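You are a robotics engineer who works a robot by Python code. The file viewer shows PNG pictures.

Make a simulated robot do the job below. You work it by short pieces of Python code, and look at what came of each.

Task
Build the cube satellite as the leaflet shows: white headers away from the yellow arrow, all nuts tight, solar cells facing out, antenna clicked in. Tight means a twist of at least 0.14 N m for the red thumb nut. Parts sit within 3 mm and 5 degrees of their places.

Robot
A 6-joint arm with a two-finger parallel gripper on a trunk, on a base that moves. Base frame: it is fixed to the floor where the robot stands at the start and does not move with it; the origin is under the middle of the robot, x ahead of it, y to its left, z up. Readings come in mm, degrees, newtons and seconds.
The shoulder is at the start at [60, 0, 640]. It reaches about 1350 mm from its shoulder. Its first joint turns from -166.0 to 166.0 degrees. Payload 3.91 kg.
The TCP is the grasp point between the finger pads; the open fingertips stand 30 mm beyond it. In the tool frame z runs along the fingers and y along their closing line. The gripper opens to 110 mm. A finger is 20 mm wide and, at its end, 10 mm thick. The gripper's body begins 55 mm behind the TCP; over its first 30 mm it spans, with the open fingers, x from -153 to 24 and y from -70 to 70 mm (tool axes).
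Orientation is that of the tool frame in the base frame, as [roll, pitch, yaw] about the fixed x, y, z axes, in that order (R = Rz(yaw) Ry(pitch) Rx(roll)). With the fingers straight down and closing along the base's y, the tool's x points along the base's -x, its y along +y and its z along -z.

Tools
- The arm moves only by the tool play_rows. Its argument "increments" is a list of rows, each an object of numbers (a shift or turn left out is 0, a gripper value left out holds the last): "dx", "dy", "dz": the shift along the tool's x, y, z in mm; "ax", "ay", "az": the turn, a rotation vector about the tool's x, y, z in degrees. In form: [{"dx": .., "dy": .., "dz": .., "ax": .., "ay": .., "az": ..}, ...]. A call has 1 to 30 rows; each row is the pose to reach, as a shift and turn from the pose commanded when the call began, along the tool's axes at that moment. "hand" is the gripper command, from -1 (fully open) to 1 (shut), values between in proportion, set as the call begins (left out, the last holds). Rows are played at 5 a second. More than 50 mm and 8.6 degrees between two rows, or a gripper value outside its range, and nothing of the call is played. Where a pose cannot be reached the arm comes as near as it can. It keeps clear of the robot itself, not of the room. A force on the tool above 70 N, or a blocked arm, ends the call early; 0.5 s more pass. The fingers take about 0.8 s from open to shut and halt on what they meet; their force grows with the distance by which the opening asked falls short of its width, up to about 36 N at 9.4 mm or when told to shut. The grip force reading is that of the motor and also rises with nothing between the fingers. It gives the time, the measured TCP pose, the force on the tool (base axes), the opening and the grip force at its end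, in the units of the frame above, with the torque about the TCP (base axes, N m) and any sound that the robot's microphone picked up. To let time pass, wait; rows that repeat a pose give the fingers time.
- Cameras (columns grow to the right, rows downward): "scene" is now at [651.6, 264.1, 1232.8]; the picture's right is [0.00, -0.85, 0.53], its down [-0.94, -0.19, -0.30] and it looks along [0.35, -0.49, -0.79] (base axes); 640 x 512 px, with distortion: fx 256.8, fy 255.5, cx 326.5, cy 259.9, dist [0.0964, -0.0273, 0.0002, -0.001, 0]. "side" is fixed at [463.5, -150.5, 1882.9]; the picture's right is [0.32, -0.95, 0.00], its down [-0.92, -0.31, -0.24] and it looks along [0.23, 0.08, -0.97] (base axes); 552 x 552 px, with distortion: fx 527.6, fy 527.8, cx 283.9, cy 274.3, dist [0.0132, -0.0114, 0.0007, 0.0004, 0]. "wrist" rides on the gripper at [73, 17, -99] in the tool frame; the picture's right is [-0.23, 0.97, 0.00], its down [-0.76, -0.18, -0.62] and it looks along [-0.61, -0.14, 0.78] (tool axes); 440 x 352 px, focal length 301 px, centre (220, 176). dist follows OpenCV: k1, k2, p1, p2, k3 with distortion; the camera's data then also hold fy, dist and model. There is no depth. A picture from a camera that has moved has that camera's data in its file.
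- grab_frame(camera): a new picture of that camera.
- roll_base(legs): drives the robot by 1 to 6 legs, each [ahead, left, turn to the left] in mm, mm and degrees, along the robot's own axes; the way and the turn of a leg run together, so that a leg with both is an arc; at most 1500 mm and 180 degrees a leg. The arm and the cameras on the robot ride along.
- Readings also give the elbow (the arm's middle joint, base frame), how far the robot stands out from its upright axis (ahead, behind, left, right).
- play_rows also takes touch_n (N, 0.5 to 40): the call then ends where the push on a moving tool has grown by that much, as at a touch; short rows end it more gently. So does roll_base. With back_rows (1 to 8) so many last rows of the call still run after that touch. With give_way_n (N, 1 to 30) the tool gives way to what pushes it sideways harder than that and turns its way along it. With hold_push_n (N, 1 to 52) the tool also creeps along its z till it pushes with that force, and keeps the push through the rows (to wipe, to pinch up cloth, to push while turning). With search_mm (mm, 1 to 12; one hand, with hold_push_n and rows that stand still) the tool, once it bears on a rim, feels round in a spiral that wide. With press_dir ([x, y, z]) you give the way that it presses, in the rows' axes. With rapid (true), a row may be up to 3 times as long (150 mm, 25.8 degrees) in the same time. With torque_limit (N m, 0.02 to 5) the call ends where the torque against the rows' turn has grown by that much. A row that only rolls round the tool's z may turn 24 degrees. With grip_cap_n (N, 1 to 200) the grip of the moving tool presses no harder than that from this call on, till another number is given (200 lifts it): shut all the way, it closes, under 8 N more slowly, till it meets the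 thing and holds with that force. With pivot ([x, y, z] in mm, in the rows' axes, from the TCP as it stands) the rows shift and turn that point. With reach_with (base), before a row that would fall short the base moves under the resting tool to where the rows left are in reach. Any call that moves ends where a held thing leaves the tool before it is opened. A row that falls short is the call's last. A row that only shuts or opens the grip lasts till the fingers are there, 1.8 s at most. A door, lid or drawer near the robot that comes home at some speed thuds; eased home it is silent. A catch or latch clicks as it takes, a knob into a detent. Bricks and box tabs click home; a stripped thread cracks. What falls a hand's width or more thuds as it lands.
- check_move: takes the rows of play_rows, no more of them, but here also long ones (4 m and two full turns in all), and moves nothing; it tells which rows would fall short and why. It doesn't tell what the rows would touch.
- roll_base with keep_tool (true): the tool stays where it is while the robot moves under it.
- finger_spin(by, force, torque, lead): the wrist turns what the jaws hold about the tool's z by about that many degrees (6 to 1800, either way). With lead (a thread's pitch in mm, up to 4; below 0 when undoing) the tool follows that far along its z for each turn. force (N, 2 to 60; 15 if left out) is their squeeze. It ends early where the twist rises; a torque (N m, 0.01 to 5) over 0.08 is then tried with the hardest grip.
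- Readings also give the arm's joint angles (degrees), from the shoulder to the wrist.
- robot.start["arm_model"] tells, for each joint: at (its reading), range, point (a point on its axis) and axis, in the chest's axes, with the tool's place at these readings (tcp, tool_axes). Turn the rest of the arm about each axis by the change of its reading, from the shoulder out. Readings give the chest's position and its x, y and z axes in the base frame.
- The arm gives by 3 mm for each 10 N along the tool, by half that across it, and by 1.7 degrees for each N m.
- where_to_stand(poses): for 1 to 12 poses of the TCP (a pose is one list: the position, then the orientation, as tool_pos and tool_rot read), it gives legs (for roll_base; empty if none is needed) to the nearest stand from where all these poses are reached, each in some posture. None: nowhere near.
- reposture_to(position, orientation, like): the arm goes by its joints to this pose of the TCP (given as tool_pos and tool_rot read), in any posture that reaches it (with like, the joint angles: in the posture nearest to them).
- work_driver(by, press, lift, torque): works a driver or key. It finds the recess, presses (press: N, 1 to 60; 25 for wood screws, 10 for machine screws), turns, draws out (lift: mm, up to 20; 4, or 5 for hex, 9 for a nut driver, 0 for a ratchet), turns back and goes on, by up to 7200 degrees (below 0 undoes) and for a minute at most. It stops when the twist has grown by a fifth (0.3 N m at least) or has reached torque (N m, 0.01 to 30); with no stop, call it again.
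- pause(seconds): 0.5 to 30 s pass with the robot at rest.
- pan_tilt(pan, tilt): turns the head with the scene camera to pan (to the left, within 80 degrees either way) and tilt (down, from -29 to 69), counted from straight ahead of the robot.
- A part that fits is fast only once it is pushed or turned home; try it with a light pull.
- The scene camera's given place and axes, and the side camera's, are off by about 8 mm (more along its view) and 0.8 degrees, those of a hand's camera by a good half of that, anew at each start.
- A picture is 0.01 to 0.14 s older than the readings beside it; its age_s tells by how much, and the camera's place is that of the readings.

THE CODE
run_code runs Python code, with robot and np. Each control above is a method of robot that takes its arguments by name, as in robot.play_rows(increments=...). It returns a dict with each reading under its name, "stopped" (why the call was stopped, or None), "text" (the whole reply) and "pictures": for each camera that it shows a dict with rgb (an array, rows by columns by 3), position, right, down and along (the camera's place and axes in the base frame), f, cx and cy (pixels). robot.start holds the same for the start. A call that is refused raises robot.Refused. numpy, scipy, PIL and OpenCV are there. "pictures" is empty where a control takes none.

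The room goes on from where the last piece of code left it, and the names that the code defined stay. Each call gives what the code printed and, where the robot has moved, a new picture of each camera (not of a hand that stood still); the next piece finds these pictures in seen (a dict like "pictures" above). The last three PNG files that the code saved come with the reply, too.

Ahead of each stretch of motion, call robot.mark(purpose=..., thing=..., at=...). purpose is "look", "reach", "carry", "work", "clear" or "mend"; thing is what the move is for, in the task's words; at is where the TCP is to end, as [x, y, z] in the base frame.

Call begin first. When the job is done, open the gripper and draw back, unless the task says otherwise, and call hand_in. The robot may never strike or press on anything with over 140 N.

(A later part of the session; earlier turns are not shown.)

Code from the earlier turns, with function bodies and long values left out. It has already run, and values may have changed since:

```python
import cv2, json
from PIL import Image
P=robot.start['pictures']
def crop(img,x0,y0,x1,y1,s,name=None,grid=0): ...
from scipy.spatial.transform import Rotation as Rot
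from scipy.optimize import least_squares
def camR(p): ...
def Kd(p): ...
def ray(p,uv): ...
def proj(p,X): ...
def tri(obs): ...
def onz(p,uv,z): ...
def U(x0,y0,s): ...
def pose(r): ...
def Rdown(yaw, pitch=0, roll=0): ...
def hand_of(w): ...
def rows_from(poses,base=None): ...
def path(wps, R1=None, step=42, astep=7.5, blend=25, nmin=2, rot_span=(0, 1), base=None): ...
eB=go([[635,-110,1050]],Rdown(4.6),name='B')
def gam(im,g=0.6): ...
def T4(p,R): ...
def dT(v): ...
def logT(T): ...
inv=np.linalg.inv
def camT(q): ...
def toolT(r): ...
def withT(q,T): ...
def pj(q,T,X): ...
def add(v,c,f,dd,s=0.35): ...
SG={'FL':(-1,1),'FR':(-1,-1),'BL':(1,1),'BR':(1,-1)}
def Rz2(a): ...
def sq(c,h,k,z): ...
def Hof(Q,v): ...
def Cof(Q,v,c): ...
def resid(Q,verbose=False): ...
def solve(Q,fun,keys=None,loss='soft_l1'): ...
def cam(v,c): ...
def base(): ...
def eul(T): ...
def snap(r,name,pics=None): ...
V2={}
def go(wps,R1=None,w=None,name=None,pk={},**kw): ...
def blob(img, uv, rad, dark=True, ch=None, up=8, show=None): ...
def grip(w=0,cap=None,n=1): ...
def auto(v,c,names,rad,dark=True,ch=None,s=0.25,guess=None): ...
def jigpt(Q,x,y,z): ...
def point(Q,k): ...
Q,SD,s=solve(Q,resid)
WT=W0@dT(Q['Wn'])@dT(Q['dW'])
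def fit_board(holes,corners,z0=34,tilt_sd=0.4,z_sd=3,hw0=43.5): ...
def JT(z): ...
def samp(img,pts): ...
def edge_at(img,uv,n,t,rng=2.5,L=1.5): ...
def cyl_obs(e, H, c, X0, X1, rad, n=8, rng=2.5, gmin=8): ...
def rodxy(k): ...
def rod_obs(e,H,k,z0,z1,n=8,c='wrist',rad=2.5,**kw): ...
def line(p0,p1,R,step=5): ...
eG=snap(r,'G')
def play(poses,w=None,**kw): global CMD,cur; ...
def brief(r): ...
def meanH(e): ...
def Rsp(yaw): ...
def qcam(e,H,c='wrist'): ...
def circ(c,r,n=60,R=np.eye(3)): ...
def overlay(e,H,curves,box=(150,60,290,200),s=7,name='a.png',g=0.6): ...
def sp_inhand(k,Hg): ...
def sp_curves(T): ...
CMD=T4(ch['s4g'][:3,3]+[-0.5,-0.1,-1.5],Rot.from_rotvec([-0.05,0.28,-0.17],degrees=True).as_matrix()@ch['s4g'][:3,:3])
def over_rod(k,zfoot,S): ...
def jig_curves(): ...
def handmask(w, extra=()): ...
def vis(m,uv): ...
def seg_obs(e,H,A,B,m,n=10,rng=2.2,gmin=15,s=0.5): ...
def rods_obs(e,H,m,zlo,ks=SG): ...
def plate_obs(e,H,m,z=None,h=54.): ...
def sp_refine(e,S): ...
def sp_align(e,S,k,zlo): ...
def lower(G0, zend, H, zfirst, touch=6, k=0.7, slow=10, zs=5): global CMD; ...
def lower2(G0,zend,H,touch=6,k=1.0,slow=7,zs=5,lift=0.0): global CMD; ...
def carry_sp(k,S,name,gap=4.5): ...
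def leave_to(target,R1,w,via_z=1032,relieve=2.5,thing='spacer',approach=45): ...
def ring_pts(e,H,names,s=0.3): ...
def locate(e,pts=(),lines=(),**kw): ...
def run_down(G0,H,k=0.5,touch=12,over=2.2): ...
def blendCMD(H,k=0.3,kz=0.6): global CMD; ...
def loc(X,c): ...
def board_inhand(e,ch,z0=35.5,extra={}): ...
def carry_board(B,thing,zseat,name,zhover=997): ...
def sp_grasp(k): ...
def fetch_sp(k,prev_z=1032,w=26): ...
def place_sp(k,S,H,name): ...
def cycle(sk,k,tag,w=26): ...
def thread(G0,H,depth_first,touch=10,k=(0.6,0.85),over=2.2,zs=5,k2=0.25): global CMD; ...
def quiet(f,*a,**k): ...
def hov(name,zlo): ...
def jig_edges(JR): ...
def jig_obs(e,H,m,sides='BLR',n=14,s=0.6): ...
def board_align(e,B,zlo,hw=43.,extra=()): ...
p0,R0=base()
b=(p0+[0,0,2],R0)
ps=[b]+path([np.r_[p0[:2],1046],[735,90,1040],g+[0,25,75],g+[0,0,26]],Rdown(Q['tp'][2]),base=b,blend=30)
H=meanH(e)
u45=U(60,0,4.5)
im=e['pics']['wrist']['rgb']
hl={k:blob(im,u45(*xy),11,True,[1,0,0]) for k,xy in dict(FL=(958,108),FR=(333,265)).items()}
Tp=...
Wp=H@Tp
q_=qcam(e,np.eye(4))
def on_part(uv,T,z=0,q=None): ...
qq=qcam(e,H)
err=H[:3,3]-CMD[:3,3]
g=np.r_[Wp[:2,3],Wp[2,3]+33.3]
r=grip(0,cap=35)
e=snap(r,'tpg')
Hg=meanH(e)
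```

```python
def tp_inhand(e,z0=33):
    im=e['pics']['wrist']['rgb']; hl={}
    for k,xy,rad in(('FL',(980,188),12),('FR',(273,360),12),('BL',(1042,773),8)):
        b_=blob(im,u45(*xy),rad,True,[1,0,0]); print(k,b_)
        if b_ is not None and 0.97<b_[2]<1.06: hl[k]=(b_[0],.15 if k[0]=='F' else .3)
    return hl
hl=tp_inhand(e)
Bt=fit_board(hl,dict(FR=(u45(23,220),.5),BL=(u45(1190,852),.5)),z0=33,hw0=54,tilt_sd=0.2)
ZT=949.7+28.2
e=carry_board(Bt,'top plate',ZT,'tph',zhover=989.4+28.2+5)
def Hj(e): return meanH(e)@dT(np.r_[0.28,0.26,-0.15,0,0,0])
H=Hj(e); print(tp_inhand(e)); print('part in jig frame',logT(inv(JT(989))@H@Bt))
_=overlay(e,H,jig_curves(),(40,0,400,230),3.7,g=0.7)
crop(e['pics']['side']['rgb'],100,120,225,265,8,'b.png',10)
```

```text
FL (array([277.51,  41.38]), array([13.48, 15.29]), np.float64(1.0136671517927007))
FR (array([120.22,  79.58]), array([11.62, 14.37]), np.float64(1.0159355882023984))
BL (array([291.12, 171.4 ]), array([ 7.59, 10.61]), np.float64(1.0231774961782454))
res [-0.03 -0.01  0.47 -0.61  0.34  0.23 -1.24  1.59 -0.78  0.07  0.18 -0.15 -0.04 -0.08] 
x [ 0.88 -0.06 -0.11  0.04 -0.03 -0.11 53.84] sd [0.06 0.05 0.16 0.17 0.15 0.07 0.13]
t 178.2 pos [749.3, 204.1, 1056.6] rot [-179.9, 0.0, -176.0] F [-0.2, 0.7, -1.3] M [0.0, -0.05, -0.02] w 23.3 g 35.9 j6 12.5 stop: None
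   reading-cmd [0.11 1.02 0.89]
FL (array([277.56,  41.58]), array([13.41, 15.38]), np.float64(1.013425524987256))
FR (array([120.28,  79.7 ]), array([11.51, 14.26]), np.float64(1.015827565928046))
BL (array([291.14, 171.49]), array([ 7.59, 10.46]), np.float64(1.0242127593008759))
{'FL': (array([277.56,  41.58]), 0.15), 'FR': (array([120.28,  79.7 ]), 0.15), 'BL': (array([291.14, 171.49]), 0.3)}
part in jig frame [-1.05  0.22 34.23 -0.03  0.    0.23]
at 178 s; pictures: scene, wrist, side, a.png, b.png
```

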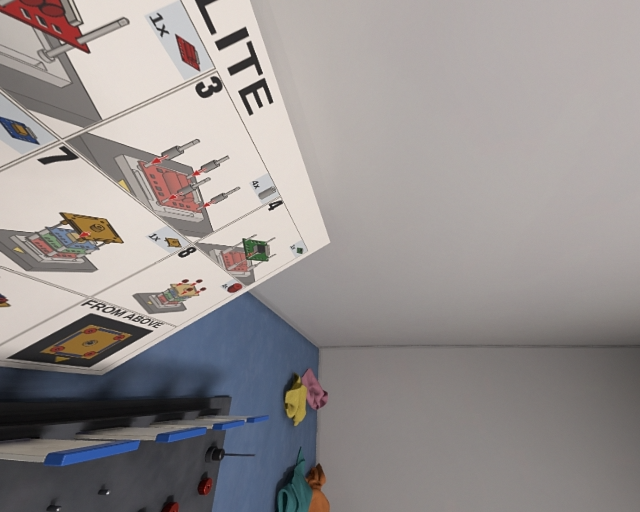

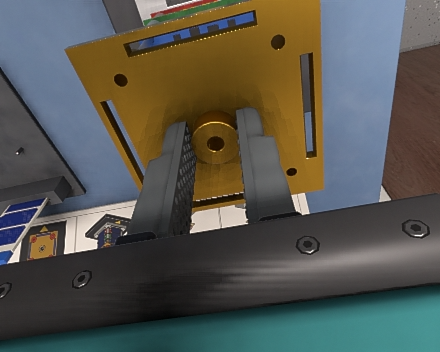

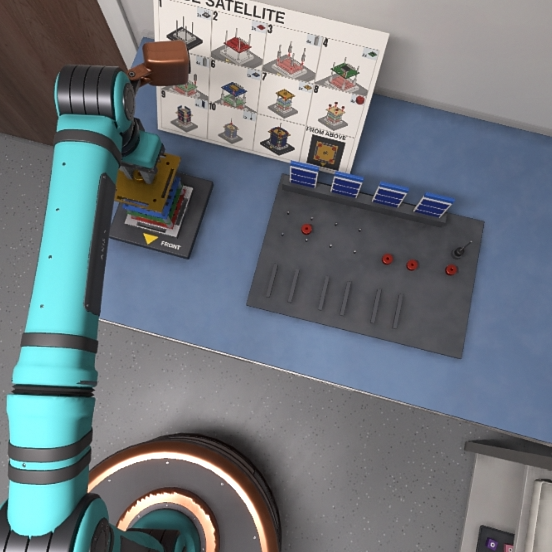

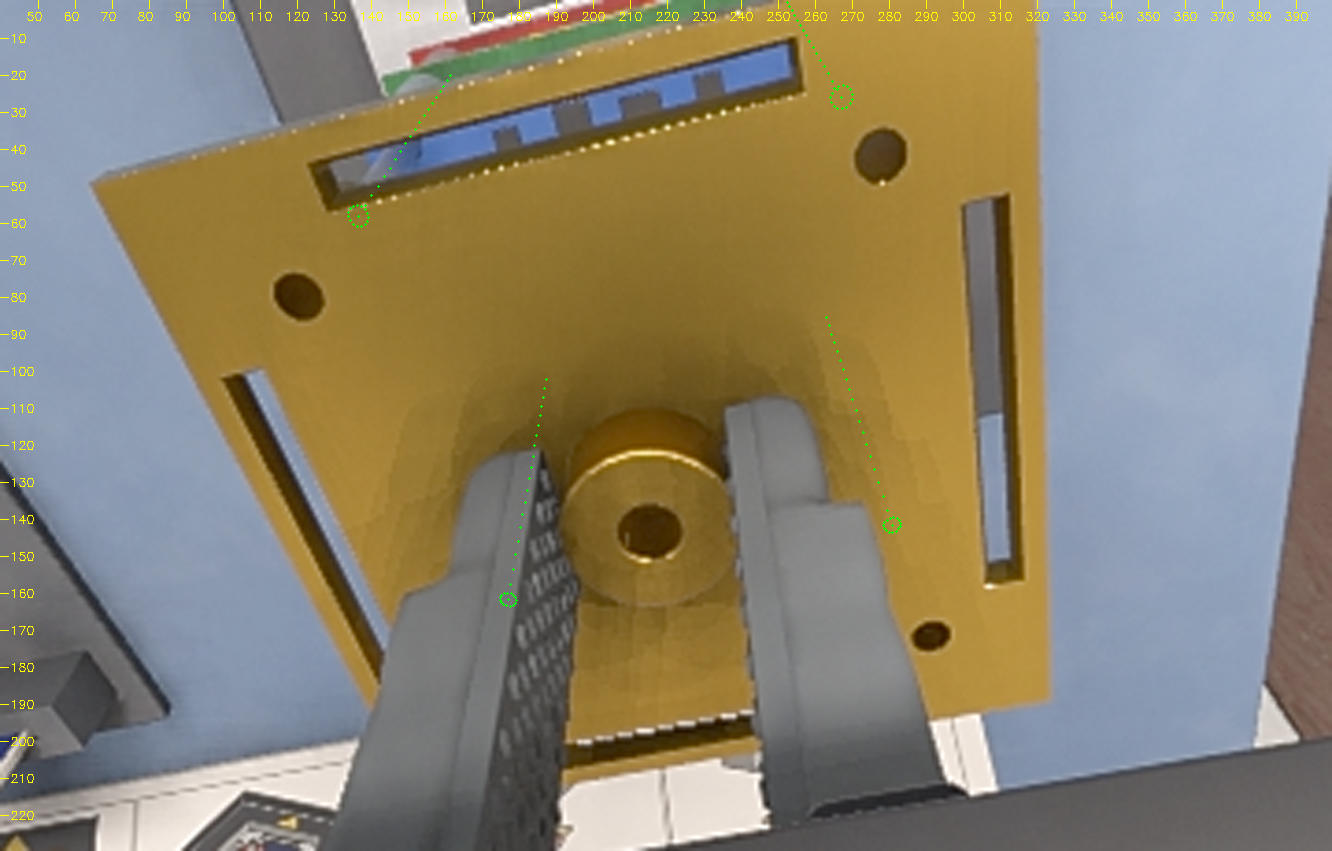

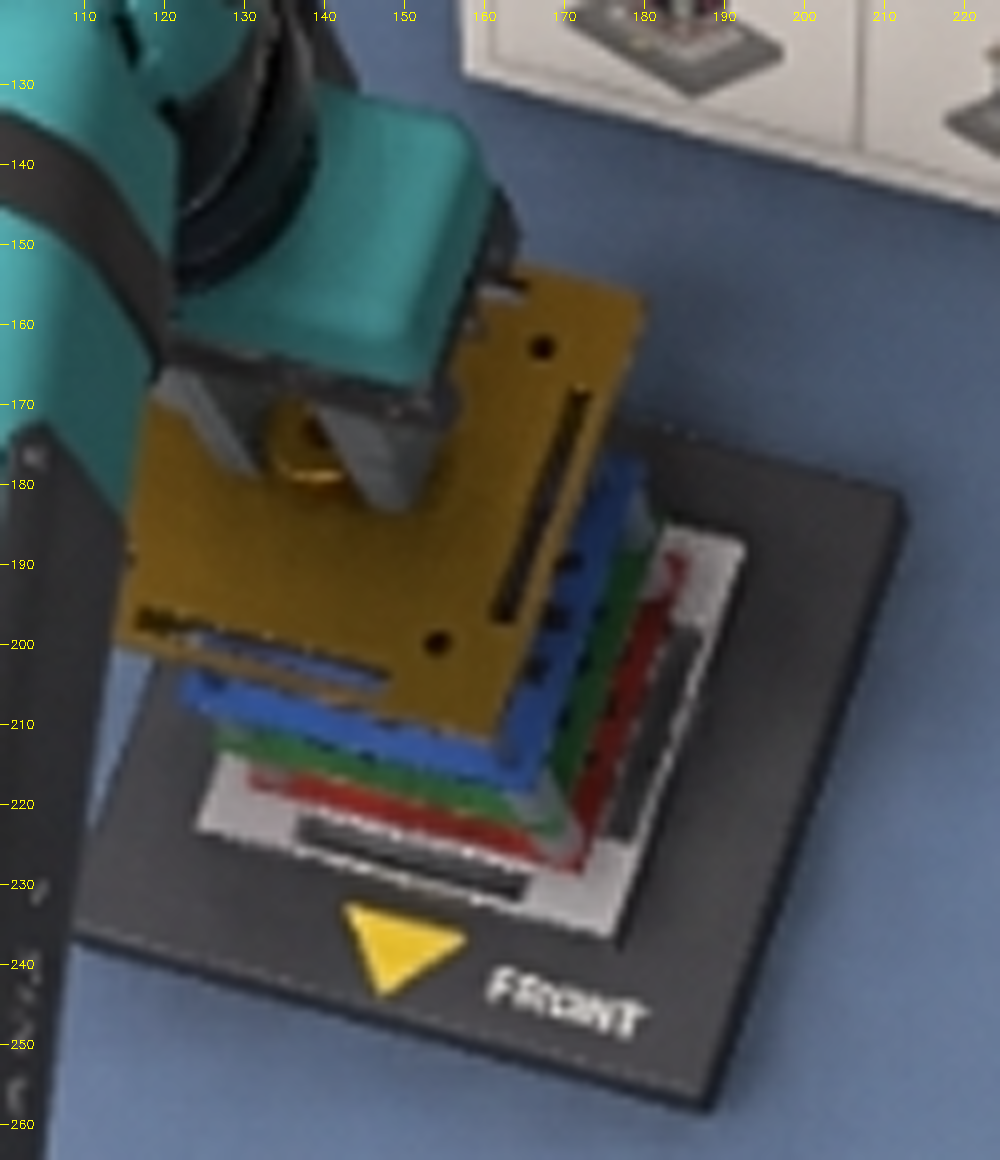

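```python
CMD[:3,:3]=Rot.from_euler('z',0.2,degrees=True).as_matrix()@CMD[:3,:3]
G=JT(ZT)@inv(Bt); r=thread(G,H,12,touch=10,k=(0.8,0.85))
e=snap(r,'tps'); H=Hj(e); print(logT(inv(JT(ZT))@H@Bt))
crop(e['pics']['wrist']['rgb'],60,0,360,240,4.5,'a.png',10)
```

```text
t 181.4 pos [748.6, 203.0, 1011.9] rot [-180.0, -0.1, -176.4] F [0.8, 0.9, 5.6] M [0.04, -0.01, -0.01] w 23.3 g 35.8 j6 13.0 stop: None
   reading-cmd [-0.85 -0.04  3.34]
[-1.14  0.28  1.41  0.01 -0.   -0.26]
at 181 s; pictures: scene, wrist, side, a.png
```

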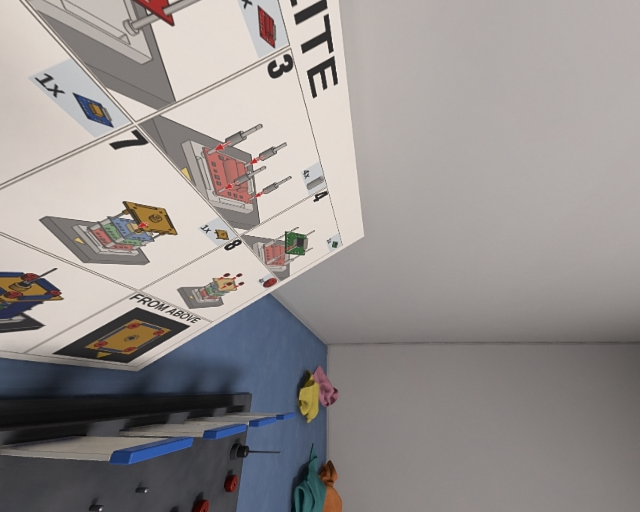

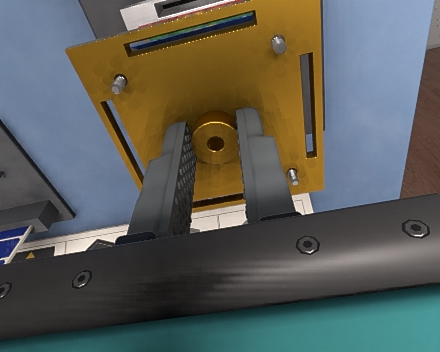

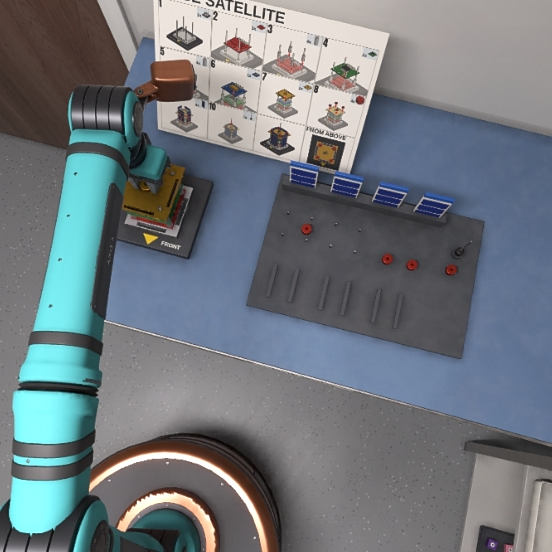

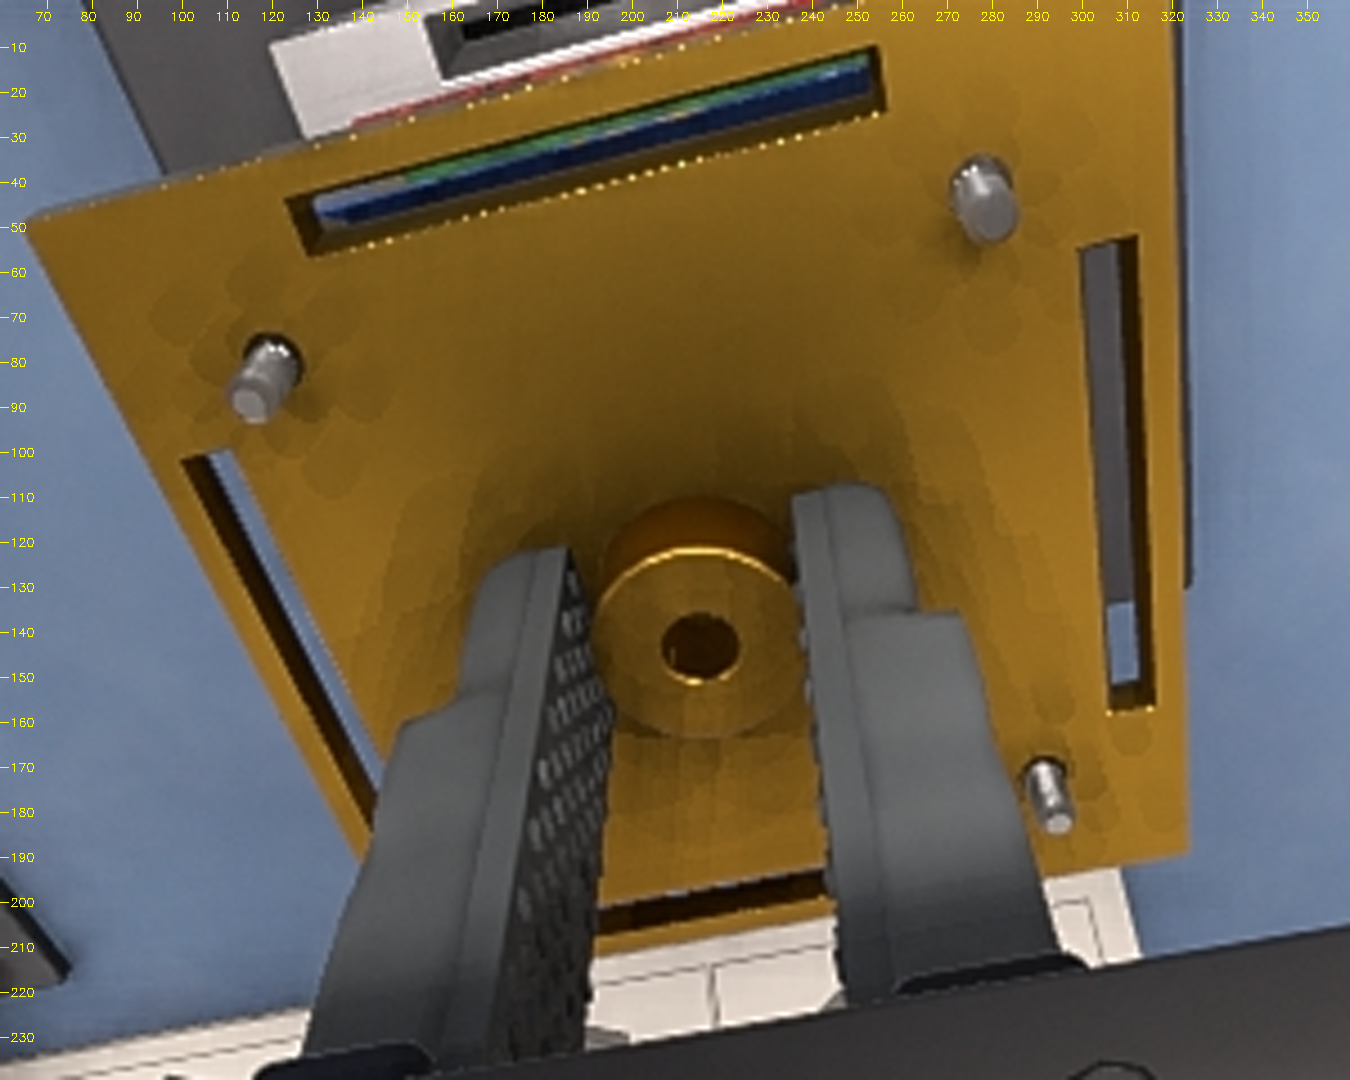

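```python
q_=qcam(e,np.eye(4))
for k,xy in(('FR',(250,405)),('BL',(1059,822)),('FL',(992,215))):
    print(k,[(z,(on_part(u45(*xy),Bt,z)[:2]-np.array(SG[k])*36).round(1).tolist()) for z in(8,9,10,11,12)])
a_=crop(gam(V2['BR1s']['pics']['wrist']['rgb'],0.8),105,45,165,125,10)
b_=crop(gam(eG['pics']['wrist']['rgb'],0.8),325,115,385,195,10)
c_=crop(gam(eG['pics']['wrist']['rgb'],0.8),0,180,60,260,10)
Image.fromarray(np.hstack([a_,b_,c_])).save('a.png')
crop(gam(V2['s0g']['pics']['wrist']['rgb'],0.7),75,70,145,135,12,'b.png')
```

```text
FR [(8, [1.3, -0.9]), (9, [1.0, -0.5]), (10, [0.6, -0.1]), (11, [0.3, 0.4]), (12, [-0.0, 0.8])]
BL [(8, [1.4, 0.3]), (9, [0.5, 0.2]), (10, [-0.4, 0.0]), (11, [-1.3, -0.1]), (12, [-2.1, -0.2])]
FL [(8, [0.1, -0.3]), (9, [-0.2, -0.4]), (10, [-0.5, -0.6]), (11, [-0.8, -0.7]), (12, [-1.1, -0.8])]
at 181 s; pictures: a.png, b.png
```

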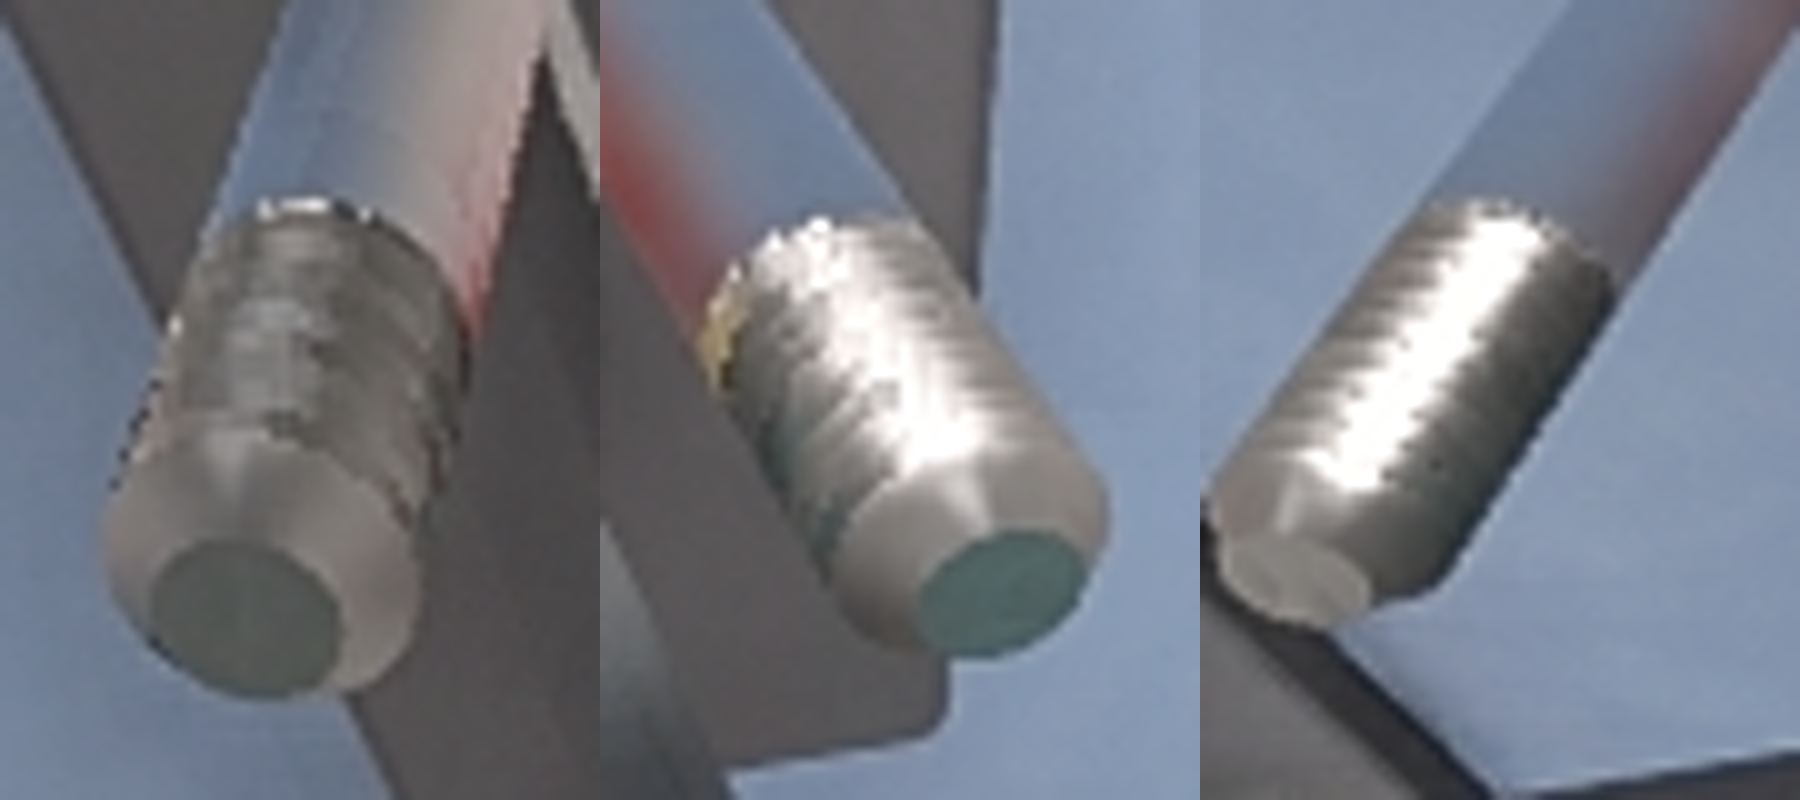

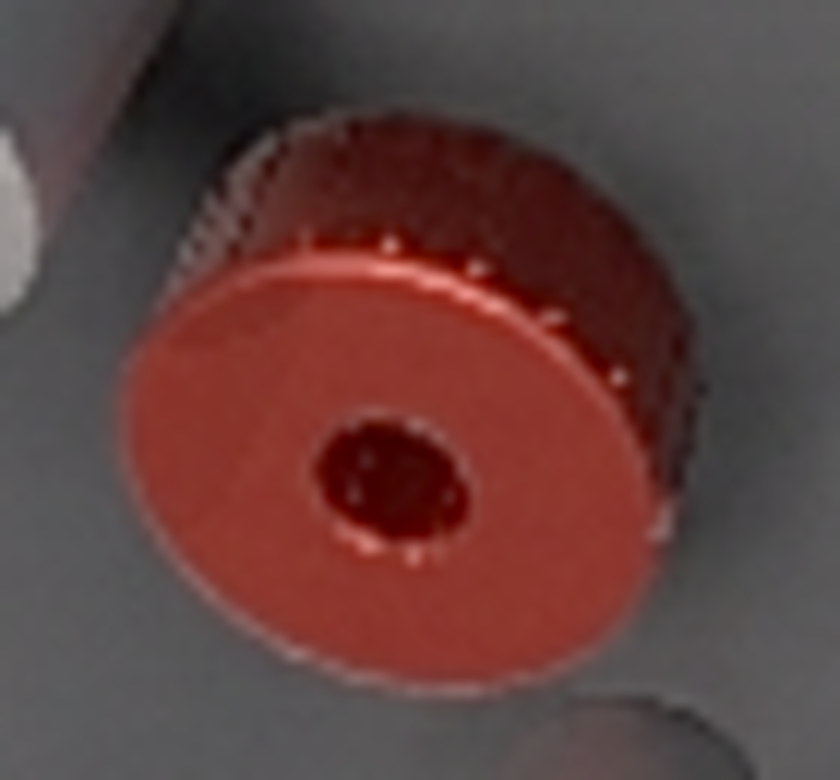

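```python
e_=V2['s0g']; H_=meanH(e_); qq=qcam(e_,H_); u12=U(75,70,12)
c_=onz(qq,u12(392,480),Q['zn'][0]); print(c_,Q['n0'])
im_=crop(gam(e_['pics']['wrist']['rgb'],0.7),75,70,145,135,12)
for z,r_,col in((0,10,(0,255,0)),(0,2.5,(0,255,0)),(-10,10,(0,255,255)),(-12,10,(255,255,0)),(-14,10,(255,0,255))):
    for a in (proj(qq,circ(c_+[0,0,z],r_,90))-[75,70]+.5)*12: cv2.circle(im_,(int(a[0]),int(a[1])),1,col,-1)
Image.fromarray(im_).save('a.png')
p0,R0=base()
for tgt in(150,-150):
    ps=[(p0+[0,0,40],R0)]+[(p0+[0,0,40],Rdown(y)) for y in np.linspace(4,tgt,9)[1:]]
    print(tgt,robot.check_move(increments=rows_from(ps,base()))['text'])
```

```text
[805.24 -90.59 871.86] [805.65 -90.75]
150 every row is in reach
-150 every row is in reach
at 181 s; pictures: scene, wrist, side, a.png
```

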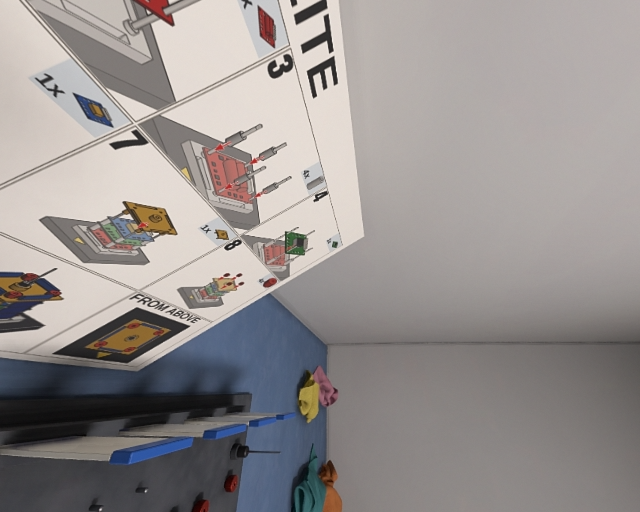

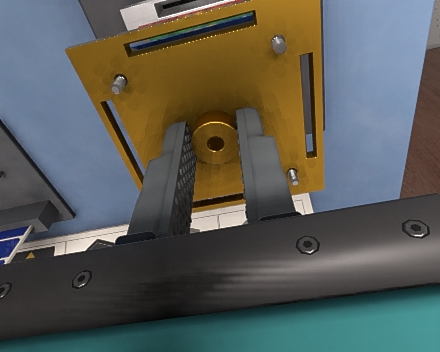

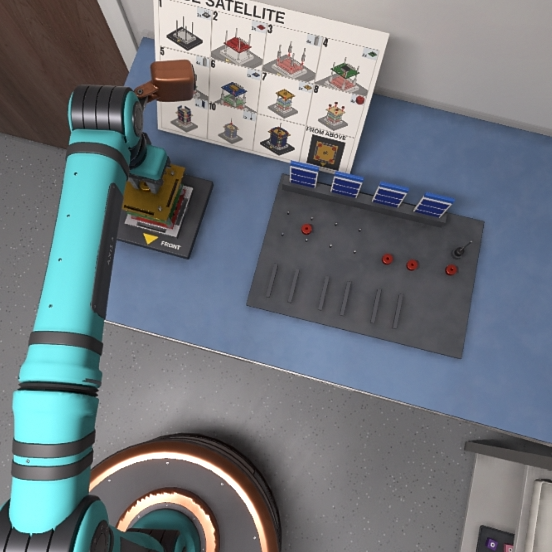

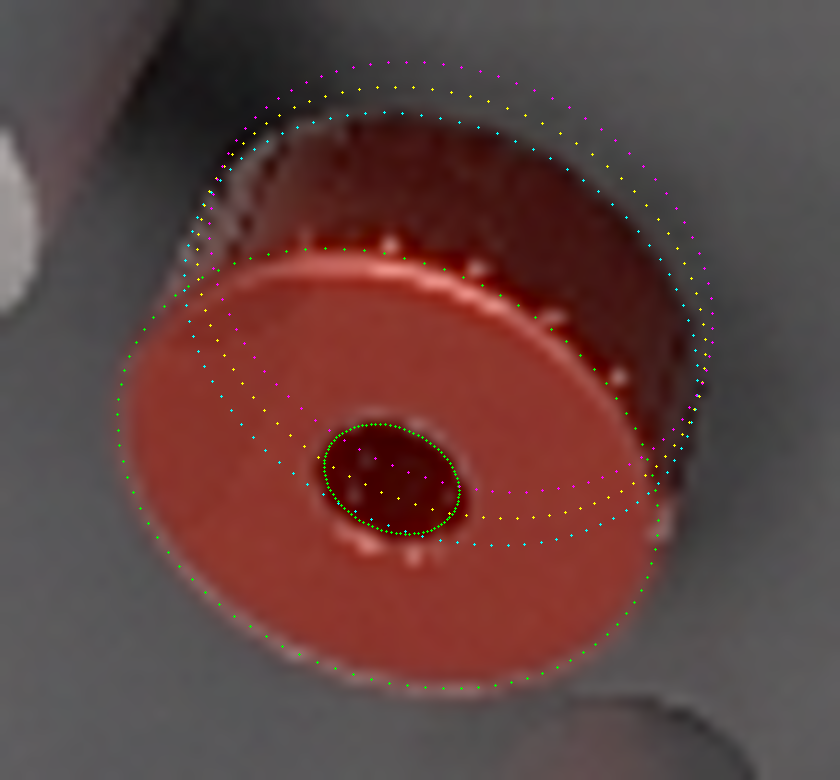

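```python
crop(gam(V2['blg']['pics']['scene']['rgb'],0.6),170,375,310,500,9,'a.png',10)
crop(gam(eB['pics']['scene']['rgb'],0.8),355,10,400,60,14,'b.png')
crop(eG['pics']['scene']['rgb'],220,90,640,330,3.3,'c.png')
```

```text
at 181 s; pictures: a.png, b.png, c.png
```

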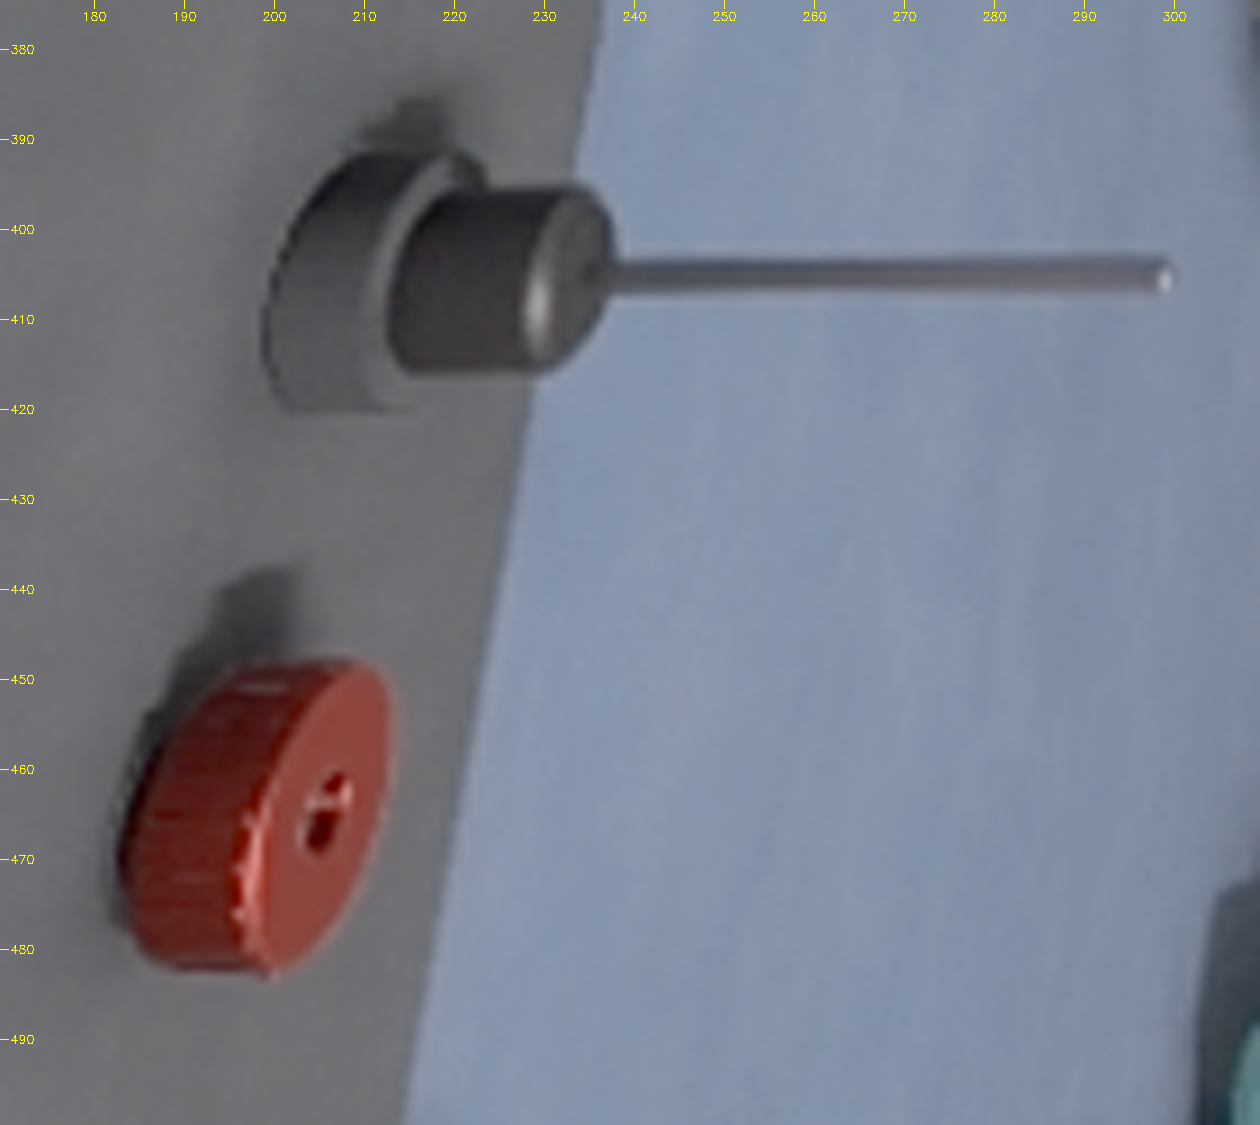

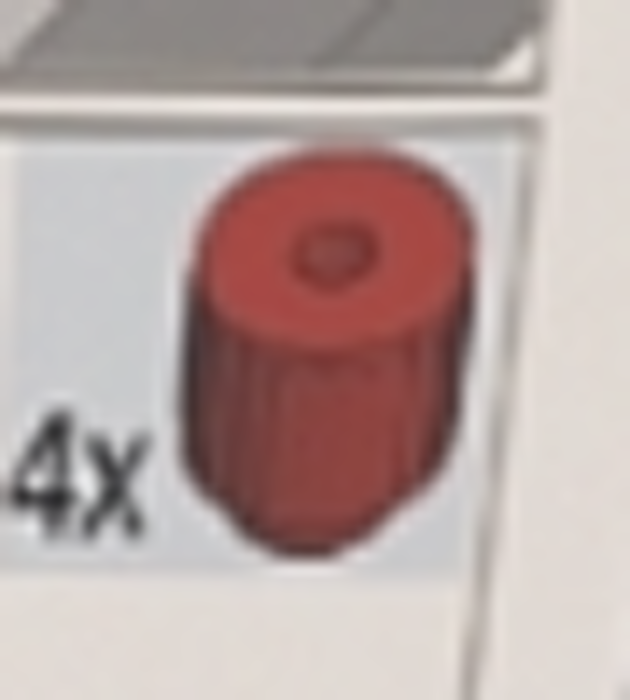

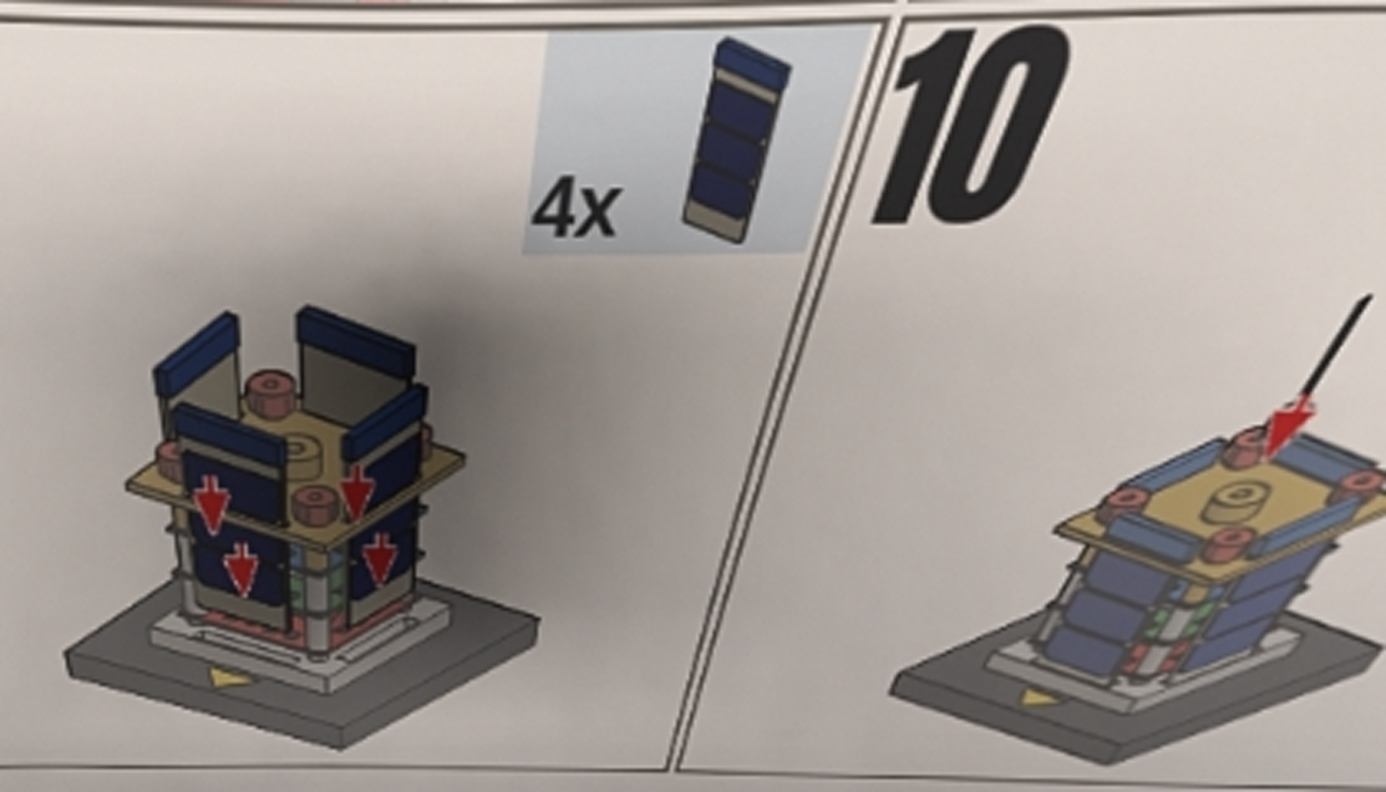

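```python
ZT=979.2
g=np.r_[805.4,-90.7,893.3]
p0,R0=base(); b=(p0+[0,0,2.5],R0)
ps=[b]+path([np.r_[p0[:2],1052],[775,80,1045],g+[0,5,85],g+[0,0,22]],Rdown(15),base=b,blend=25,rot_span=(0.2,0.8))
robot.mark(purpose='reach',thing='red thumb nut',at=g.tolist())
r=play(ps,w=32); e=snap(r,'n0a'); H=meanH(e); print(H[:3,3],eul(H))
def circle_fit(e,T,X,rad,Rm=np.eye(3),rng=2.5,mask=None,gmin=10,n=40,its=3):
    # picture shift of a circle (centre X, in the frame whose camera pose is T) that fits its edge
    q=e['pics']['wrist']; g=pj(q,T,X); c_=g.copy()
    for it in range(its):
        A=[];b=[]
        for th in np.linspace(0,2*np.pi,n,endpoint=False):
            v=Rm@np.array([np.cos(th),np.sin(th),0]); w_=Rm@np.array([-np.sin(th),np.cos(th),0]); u0=pj(q,T,X+rad*v); uv=u0-g+c_
            if mask is not None and not vis(mask,uv): continue
            t=pj(q,T,X+rad*v+0.1*w_)-u0; t/=np.linalg.norm(t); nn=np.array([-t[1],t[0]])
            if nn@(u0-g)<0: nn=-nn
            o=edge_at(q['rgb'],uv,nn,t,rng if it==0 else 1.8,0.6)
            if o is not None and o[1]>gmin: A.append(np.r_[nn,1]);b.append(o[0])
        if len(A)<n*0.4: return None
        A=np.array(A);b=np.array(b); x=least_squares(lambda x:A@x-b,np.zeros(3),loss='soft_l1',f_scale=0.3).x; c_=c_+x[:2]
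    print('  circle shift',c_-g,'n',len(A),'grow',round(x[2],2),'rms',np.std(A@x-b).round(2)); return c_
def nut_world(e,H,k):
    X=np.r_[Q[k],Q['zn'][0]]; T=H@WT; g=pj(P['wrist'],T,X)
    b_=blob(e['pics']['wrist']['rgb'],g,11,True,[1,0,0]); print('  bore',None if b_ is None else (b_[0]-g,b_[1]))
    if b_ is not None and np.linalg.norm(b_[0]-g)<6: X=onz(qcam(e,H),b_[0],Q['zn'][0])
    c_=circle_fit(e,T,X,2.7,rng=2)
    if c_ is not None: X=onz(qcam(e,H),c_,Q['zn'][0])
    print('  nut',X,'map',Q[k]); return X
X=nut_world(e,H,'n0')
_=overlay(e,H,[circ(X,10),circ(X,2.7,20)],(150,60,290,200),7)
```

```text
t 185.2 pos [804.7, -89.4, 915.9] rot [-179.9, -0.1, -165.6] F [-1.0, -0.1, 0.0] M [-0.01, -0.03, 0.01] w 32.3 g 0.0 j6 -21.3 stop: None
   reading-cmd [-0.7  1.3  0.6]
[804.61 -89.75 916.62] [-179.91   -0.07 -165.57]
  bore (array([ 2.31, -0.29]), array([ 8.57, 10.51]))
  circle shift [-0.07  0.26] n 40 grow 0.13 rms 0.13
  nut [805.61 -89.53 871.86] map [805.65 -90.75]
at 185 s; pictures: scene, wrist, side, a.png
```

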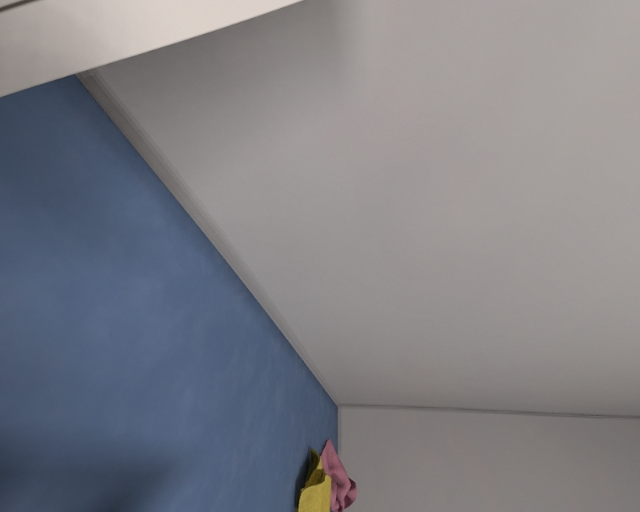

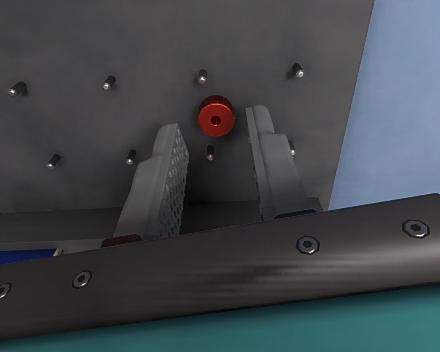

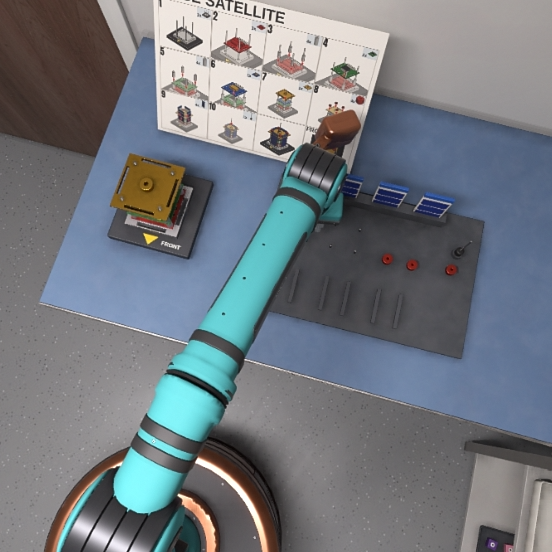

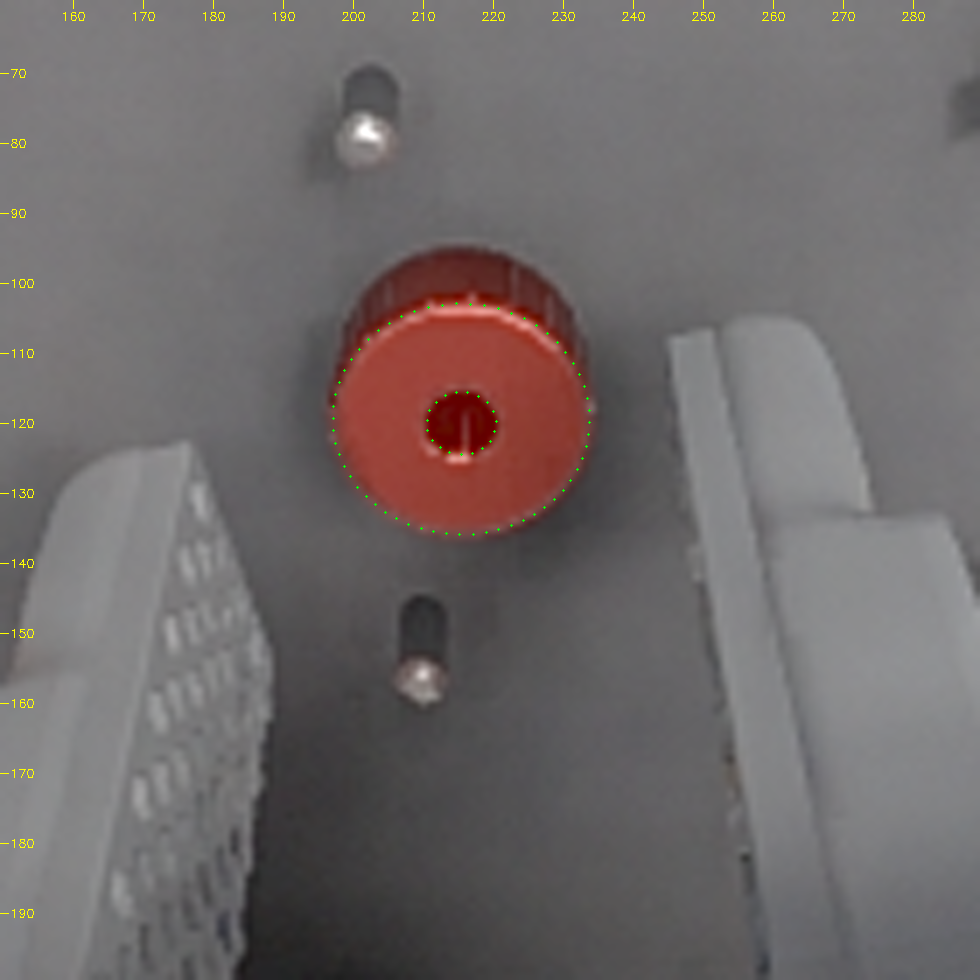

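```python
def down_to(g,R,H,k=0.7,touch=6,step=5):
    global CMD
    err=H[:3,3]-CMD[:3,3]; CMD[:3,3]+=k*err
    p1=np.r_[g[:2],CMD[2,3]-step]
    return play([(p1,R)]+line(p1,g,R,step),**({'touch_n':touch} if touch else {}))
r=down_to(np.r_[X[:2],893.3],Rdown(15),H)
if not r['stopped']:
    r=grip(0,cap=25); e=snap(r,'n0g'); Hg=meanH(e); print(Hg[:3,3],eul(Hg))
    Q['n0']=X[:2]; X=nut_world(e,Hg,'n0'); print('in hand',(inv(Hg)@np.r_[X,1])[:3])
    _=overlay(e,Hg,[circ(X,10),circ(X,2.7,20)],(150,60,290,200),7)
```

```text
t 186.7 pos [805.9, -90.7, 893.4] rot [-179.9, -0.1, -165.6] F [0.1, -0.2, 0.5] M [0.0, 0.02, -0.02] w 32.3 g 0.1 j6 -21.3 stop: None
   reading-cmd [ 0.29 -1.17  0.1 ]
t 187.9 pos [806.1, -90.3, 893.0] rot [180.0, 0.2, -165.2] F [-0.1, -0.8, 0.3] M [0.01, 0.02, -0.02] w 18.2 g 21.6 j6 -21.7 stop: None
    ['mean force: [0.18, 0.07, -0.27]']
   reading-cmd [ 0.49 -0.77 -0.3 ]
[805.12 -89.83 893.37] [ 179.95    0.15 -165.16]
  bore (array([-0.28,  0.42]), array([ 9.39, 12.12]))
  circle shift [-0.22  0.27] n 40 grow 0.26 rms 0.28
  nut [806.01 -89.77 871.86] map [805.61 -89.53]
in hand [-0.82 -0.19 21.51]
at 188 s; pictures: scene, wrist, side, a.png
```

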